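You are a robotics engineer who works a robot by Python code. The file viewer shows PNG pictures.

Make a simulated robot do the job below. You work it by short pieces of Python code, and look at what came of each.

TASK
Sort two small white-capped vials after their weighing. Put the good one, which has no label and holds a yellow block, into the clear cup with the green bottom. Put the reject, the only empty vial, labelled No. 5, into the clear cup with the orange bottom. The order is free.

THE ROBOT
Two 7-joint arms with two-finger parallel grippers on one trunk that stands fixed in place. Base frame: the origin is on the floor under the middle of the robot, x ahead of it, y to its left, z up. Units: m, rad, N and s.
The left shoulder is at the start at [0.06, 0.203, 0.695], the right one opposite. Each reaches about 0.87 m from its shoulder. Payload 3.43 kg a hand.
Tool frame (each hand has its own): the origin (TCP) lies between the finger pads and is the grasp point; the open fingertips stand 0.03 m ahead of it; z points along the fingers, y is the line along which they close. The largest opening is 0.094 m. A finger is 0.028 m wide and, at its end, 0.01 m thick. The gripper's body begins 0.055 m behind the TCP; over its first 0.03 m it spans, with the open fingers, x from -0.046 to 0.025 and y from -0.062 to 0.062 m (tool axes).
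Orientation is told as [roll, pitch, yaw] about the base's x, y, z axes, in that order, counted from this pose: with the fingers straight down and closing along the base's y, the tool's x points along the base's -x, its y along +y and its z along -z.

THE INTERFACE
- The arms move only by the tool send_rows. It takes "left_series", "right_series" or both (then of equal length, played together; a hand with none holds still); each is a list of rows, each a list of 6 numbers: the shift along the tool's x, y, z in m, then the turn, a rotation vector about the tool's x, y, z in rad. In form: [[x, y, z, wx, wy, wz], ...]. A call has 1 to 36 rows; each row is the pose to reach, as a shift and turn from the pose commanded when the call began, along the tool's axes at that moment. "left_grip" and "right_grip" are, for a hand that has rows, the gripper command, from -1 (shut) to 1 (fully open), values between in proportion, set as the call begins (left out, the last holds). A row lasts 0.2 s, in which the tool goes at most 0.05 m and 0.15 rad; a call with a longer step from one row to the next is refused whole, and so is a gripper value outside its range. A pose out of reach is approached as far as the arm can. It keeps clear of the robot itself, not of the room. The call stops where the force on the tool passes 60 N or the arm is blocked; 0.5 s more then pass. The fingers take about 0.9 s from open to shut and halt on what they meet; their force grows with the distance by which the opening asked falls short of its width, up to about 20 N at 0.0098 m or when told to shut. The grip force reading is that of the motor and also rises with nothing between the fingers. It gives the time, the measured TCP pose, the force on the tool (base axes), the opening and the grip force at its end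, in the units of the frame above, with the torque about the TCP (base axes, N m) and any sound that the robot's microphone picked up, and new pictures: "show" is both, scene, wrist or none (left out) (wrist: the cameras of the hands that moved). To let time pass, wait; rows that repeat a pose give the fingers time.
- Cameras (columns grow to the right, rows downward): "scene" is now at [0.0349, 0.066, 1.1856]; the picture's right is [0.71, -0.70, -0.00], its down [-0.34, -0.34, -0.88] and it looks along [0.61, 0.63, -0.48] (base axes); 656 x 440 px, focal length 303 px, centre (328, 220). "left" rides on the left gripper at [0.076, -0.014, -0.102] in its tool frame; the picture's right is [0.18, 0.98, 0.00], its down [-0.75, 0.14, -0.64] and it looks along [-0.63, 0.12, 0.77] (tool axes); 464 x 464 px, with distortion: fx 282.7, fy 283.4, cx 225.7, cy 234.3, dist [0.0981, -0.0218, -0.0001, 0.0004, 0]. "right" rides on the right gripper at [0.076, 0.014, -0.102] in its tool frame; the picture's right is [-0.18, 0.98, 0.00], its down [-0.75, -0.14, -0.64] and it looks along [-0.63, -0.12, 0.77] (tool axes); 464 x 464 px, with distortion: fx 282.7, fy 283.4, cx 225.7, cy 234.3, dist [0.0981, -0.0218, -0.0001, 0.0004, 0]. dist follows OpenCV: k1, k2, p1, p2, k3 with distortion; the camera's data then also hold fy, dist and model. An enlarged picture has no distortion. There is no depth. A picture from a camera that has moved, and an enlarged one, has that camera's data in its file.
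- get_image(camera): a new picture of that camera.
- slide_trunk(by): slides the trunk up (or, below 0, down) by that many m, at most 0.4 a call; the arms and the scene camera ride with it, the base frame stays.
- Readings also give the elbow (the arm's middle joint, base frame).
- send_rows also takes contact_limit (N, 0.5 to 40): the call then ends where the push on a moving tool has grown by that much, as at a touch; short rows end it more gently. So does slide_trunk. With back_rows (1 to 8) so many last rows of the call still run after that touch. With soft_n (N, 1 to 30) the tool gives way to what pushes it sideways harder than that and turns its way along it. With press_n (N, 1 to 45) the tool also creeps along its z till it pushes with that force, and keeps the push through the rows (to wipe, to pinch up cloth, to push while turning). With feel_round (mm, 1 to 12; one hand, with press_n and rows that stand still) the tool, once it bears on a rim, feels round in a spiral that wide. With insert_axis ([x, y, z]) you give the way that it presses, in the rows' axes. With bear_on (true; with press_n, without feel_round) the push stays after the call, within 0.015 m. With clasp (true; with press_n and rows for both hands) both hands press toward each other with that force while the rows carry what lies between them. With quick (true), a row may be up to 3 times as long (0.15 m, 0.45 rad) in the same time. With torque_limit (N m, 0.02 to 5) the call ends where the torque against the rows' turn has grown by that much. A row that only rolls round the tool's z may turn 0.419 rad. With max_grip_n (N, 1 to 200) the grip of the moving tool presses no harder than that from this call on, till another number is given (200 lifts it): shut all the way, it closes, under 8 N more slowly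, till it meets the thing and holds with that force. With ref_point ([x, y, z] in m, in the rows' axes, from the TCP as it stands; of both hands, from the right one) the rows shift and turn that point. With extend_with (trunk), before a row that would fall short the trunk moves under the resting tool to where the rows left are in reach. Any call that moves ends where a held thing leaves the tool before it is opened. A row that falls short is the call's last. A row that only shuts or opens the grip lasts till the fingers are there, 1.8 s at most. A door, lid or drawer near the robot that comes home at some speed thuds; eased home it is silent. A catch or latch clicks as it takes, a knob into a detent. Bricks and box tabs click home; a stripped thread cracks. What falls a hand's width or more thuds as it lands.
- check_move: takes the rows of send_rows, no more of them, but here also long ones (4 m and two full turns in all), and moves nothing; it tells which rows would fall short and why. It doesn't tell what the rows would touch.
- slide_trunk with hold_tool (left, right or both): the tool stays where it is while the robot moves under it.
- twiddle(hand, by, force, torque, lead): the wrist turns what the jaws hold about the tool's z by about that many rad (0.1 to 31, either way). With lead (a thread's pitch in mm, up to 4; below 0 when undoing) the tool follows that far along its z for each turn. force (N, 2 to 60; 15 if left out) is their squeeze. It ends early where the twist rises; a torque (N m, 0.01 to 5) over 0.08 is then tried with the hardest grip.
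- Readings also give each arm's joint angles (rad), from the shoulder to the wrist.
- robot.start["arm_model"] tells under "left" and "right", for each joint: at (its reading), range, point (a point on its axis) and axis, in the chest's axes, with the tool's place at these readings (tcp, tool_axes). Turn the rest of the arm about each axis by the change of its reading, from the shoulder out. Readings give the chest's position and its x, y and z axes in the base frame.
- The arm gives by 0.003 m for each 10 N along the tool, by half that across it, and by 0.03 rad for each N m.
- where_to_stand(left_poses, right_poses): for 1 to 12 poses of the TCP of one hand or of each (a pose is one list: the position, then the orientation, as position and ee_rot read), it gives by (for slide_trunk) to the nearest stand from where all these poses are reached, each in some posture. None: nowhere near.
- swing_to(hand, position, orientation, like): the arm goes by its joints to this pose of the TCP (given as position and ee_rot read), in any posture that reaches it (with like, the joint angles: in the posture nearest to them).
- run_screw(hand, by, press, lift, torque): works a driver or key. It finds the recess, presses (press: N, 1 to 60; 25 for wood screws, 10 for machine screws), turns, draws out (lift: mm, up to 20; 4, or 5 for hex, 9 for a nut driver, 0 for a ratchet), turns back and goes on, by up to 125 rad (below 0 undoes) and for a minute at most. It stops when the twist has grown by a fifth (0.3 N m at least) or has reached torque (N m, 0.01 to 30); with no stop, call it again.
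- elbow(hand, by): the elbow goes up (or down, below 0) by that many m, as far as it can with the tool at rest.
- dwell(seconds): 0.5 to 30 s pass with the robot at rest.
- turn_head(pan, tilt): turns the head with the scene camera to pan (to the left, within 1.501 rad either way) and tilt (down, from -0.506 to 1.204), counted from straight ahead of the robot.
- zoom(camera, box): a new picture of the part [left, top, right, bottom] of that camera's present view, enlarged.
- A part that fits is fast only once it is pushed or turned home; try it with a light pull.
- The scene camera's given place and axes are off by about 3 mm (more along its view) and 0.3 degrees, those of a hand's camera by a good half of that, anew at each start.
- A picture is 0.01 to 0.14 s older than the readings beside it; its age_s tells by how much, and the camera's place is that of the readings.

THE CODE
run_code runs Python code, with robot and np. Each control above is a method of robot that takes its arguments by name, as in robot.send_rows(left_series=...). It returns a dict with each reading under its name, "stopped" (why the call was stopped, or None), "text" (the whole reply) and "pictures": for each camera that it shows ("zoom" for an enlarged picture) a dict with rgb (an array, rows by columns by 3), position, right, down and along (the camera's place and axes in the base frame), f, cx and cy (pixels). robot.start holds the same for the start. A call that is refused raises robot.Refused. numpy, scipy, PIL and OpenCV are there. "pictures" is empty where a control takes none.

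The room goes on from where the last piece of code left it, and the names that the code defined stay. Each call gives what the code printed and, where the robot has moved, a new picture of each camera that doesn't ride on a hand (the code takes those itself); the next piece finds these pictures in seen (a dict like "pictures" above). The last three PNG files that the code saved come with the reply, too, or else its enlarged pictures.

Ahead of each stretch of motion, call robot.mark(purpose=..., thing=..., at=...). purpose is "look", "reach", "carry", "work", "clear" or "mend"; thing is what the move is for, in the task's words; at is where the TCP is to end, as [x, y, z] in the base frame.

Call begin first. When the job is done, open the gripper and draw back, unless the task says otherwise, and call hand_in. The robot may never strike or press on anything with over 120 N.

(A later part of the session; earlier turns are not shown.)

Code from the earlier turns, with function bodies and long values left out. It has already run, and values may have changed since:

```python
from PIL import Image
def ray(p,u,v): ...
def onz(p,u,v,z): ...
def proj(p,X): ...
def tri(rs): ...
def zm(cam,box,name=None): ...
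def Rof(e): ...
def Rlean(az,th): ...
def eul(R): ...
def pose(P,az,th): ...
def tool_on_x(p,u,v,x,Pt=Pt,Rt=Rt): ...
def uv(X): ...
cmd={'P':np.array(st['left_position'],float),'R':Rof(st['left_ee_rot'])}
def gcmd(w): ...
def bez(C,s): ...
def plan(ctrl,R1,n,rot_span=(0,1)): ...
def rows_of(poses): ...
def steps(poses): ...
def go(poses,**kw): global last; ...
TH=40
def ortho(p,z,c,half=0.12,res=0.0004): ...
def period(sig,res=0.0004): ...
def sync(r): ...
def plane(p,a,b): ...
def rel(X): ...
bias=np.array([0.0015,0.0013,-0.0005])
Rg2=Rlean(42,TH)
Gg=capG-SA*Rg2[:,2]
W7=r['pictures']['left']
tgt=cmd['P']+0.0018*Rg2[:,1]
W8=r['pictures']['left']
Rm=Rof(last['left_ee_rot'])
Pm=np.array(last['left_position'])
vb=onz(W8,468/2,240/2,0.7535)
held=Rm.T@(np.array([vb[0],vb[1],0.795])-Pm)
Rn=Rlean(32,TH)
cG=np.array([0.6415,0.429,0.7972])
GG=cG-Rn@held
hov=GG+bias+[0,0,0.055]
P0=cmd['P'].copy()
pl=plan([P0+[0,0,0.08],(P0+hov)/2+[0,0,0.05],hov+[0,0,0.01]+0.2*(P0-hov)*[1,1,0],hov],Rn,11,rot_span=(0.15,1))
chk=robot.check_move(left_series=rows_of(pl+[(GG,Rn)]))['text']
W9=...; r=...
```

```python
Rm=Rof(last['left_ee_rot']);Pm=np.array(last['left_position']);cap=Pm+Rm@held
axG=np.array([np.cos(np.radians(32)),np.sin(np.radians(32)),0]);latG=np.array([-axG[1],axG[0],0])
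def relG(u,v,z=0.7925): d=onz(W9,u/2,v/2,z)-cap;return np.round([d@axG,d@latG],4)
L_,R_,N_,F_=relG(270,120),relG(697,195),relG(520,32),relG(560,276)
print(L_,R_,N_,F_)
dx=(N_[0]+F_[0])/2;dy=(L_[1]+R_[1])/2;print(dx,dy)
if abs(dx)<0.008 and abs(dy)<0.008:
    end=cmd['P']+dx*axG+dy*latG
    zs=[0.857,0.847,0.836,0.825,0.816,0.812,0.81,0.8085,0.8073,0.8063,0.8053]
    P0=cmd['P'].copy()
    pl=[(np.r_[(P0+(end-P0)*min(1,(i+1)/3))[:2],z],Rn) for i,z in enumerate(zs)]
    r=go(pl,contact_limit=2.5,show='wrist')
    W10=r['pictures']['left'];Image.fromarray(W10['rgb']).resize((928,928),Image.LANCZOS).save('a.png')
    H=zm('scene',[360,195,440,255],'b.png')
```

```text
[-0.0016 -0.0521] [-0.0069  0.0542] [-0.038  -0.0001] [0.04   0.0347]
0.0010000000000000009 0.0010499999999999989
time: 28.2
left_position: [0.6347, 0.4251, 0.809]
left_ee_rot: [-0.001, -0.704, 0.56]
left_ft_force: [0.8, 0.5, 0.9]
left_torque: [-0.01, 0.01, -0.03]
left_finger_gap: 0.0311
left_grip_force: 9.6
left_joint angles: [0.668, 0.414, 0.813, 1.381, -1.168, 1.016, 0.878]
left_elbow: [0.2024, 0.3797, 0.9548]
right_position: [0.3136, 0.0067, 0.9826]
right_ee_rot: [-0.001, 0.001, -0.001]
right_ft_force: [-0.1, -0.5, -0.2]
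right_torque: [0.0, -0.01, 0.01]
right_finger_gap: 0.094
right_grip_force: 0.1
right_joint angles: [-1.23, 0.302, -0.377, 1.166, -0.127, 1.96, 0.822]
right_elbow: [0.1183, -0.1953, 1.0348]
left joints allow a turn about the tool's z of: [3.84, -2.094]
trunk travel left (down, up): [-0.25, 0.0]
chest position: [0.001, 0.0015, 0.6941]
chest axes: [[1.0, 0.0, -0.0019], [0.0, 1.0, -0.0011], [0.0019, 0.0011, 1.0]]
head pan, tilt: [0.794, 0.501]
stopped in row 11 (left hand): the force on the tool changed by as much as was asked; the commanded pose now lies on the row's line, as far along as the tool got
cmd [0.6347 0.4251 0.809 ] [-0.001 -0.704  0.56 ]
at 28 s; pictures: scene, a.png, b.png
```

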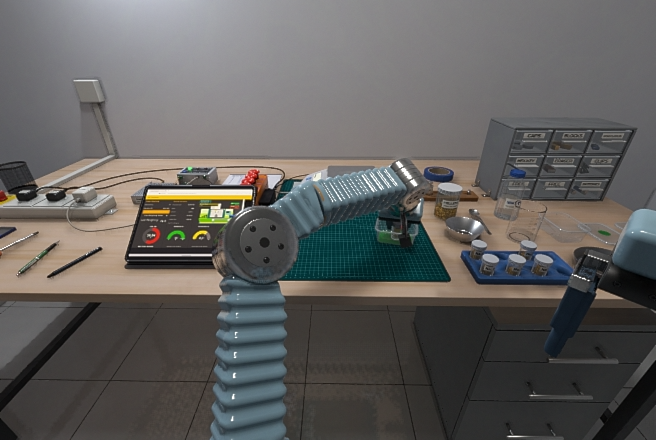

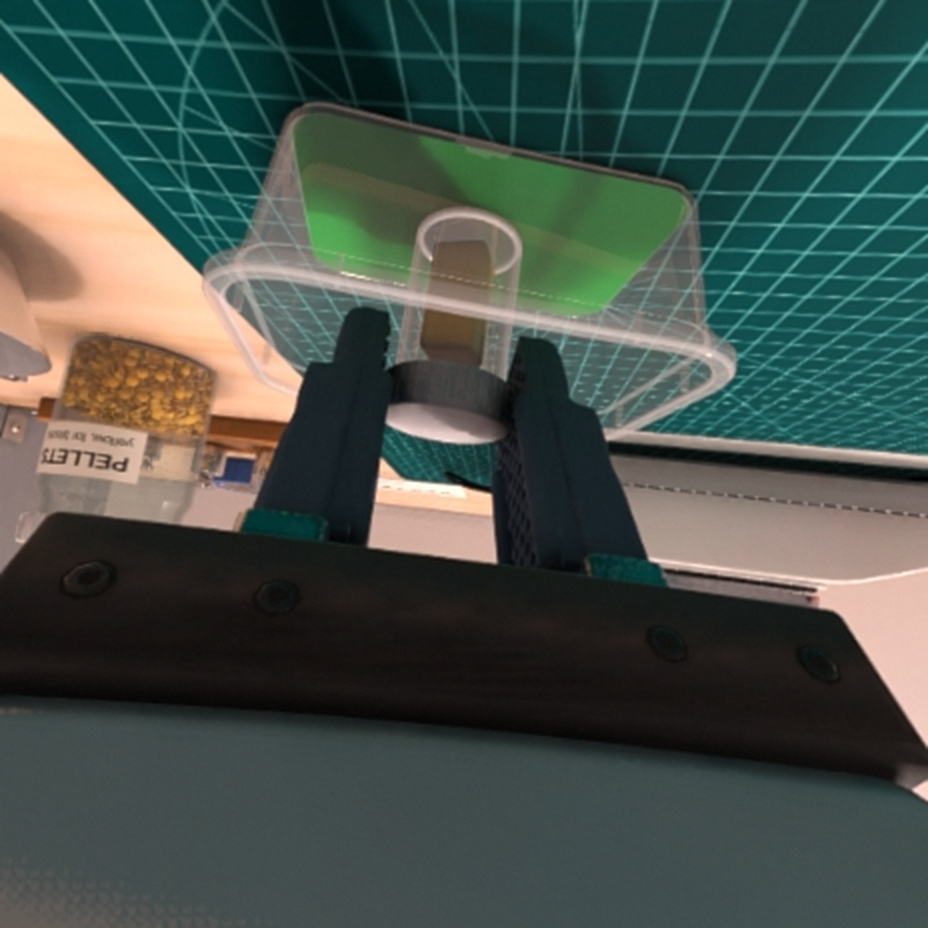

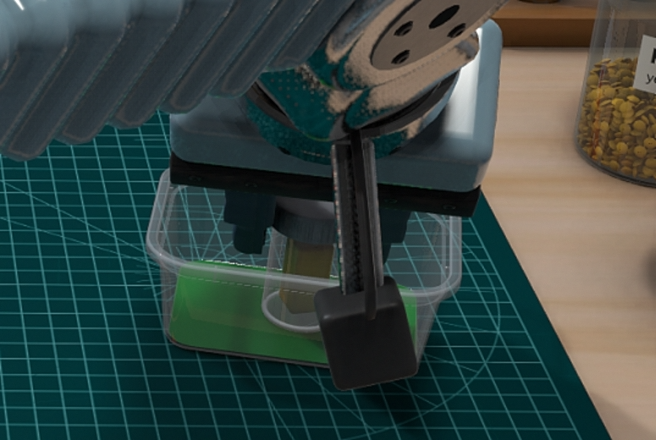

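```python
cmd['P']=np.array([end[0],end[1],0.8085]);cmd['R']=Rn
up=cmd['P']-0.10*axG+[0,0,0.125]
pl=plan([cmd['P']-0.02*axG+[0,0,0.075],up],Rn,8)
chk=robot.check_move(left_series=rows_of(pl))['text'];print(chk,steps(pl))
robot.mark(purpose='clear',thing='good vial with the yellow block',at=list(map(float,up)))
r=robot.send_rows(left_series=[[0]*6],left_grip=gcmd(0.052))
print(r['left_finger_gap'],r['left_grip_force'],r['left_ft_force'],r['stopped'])
if r['left_finger_gap']>0.045 and chk.startswith('every'):
    r=go(pl,show='wrist')
    W11=r['pictures']['left'];Image.fromarray(W11['rgb']).resize((928,928),Image.LANCZOS).save('a.png')
H2=zm('scene',[250,160,450,294],'b.png')
```

```text
every row is in reach (np.float64(0.030101442699993052), 1.2158416330842846e-16)
0.052 0.0 [-0.2, 0.5, -0.8] None
time: 30.7
left_position: [0.5494, 0.3705, 0.9341]
left_ee_rot: [-0.001, -0.704, 0.56]
left_ft_force: [-0.1, -0.3, 0.7]
left_torque: [-0.01, 0.02, 0.04]
left_finger_gap: 0.052
left_grip_force: 0.1
left_joint angles: [0.642, 0.127, 0.874, 1.382, -0.92, 1.216, 0.771]
left_elbow: [0.1281, 0.3337, 1.0069]
right_position: [0.3137, 0.0066, 0.9826]
right_ee_rot: [-0.001, 0.001, -0.001]
right_ft_force: [0.1, 0.3, 0.1]
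right_torque: [-0.03, -0.02, -0.01]
right_finger_gap: 0.094
right_grip_force: 0.1
right_joint angles: [-1.23, 0.302, -0.377, 1.164, -0.126, 1.96, 0.822]
right_elbow: [0.1195, -0.197, 1.0354]
left joints allow a turn about the tool's z of: [3.84, -2.269]
trunk travel left (down, up): [-0.25, 0.0]
chest position: [0.0009, 0.0013, 0.6941]
chest axes: [[1.0, 0.0, -0.0017], [0.0, 1.0, -0.0009], [0.0017, 0.0009, 1.0]]
head pan, tilt: [0.794, 0.501]
cmd [0.55015108 0.37351969 0.9335    ] [-5.55111512e-17 -6.98131701e-01  5.58505361e-01]
at 31 s; pictures: scene, a.png, b.png
```

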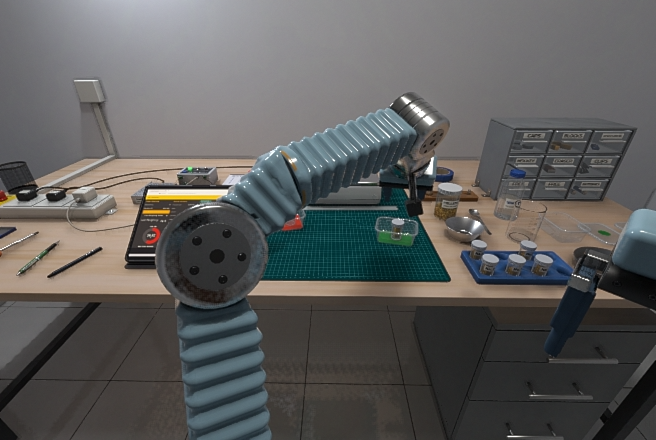

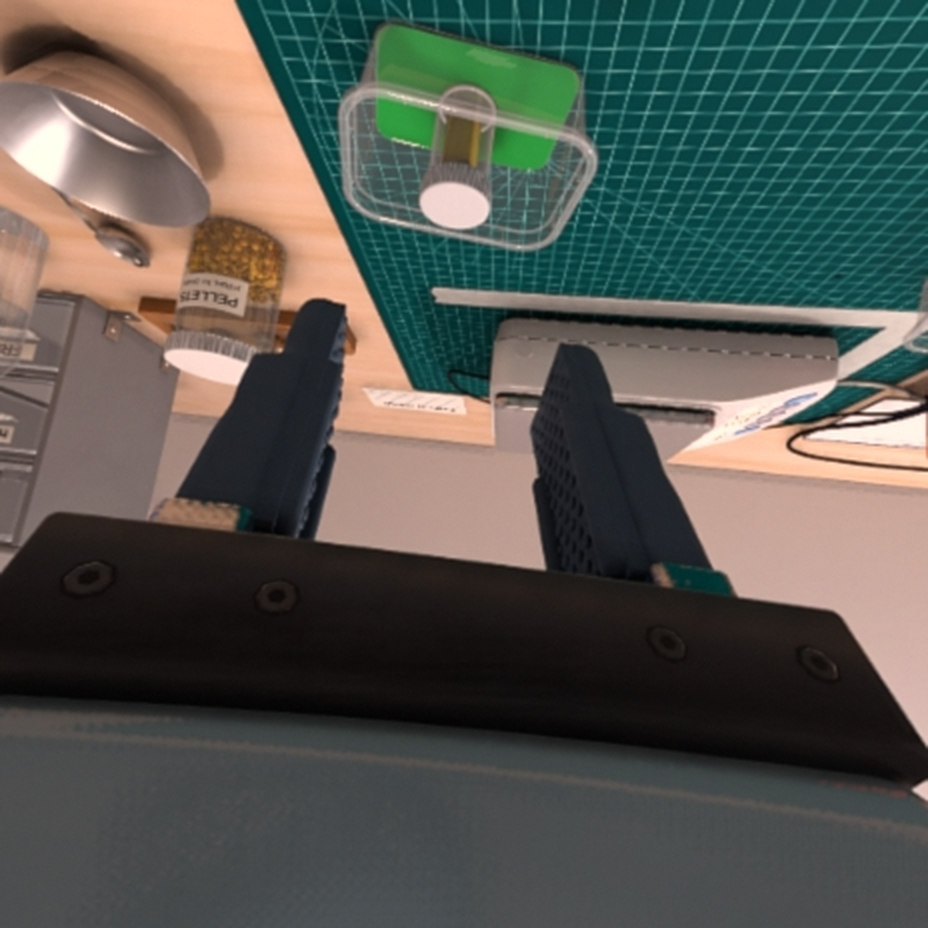

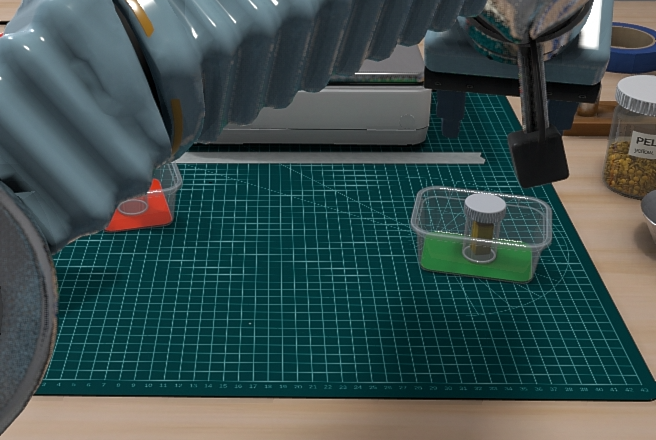

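Request:
hand_in()

```text
Handed in.
```

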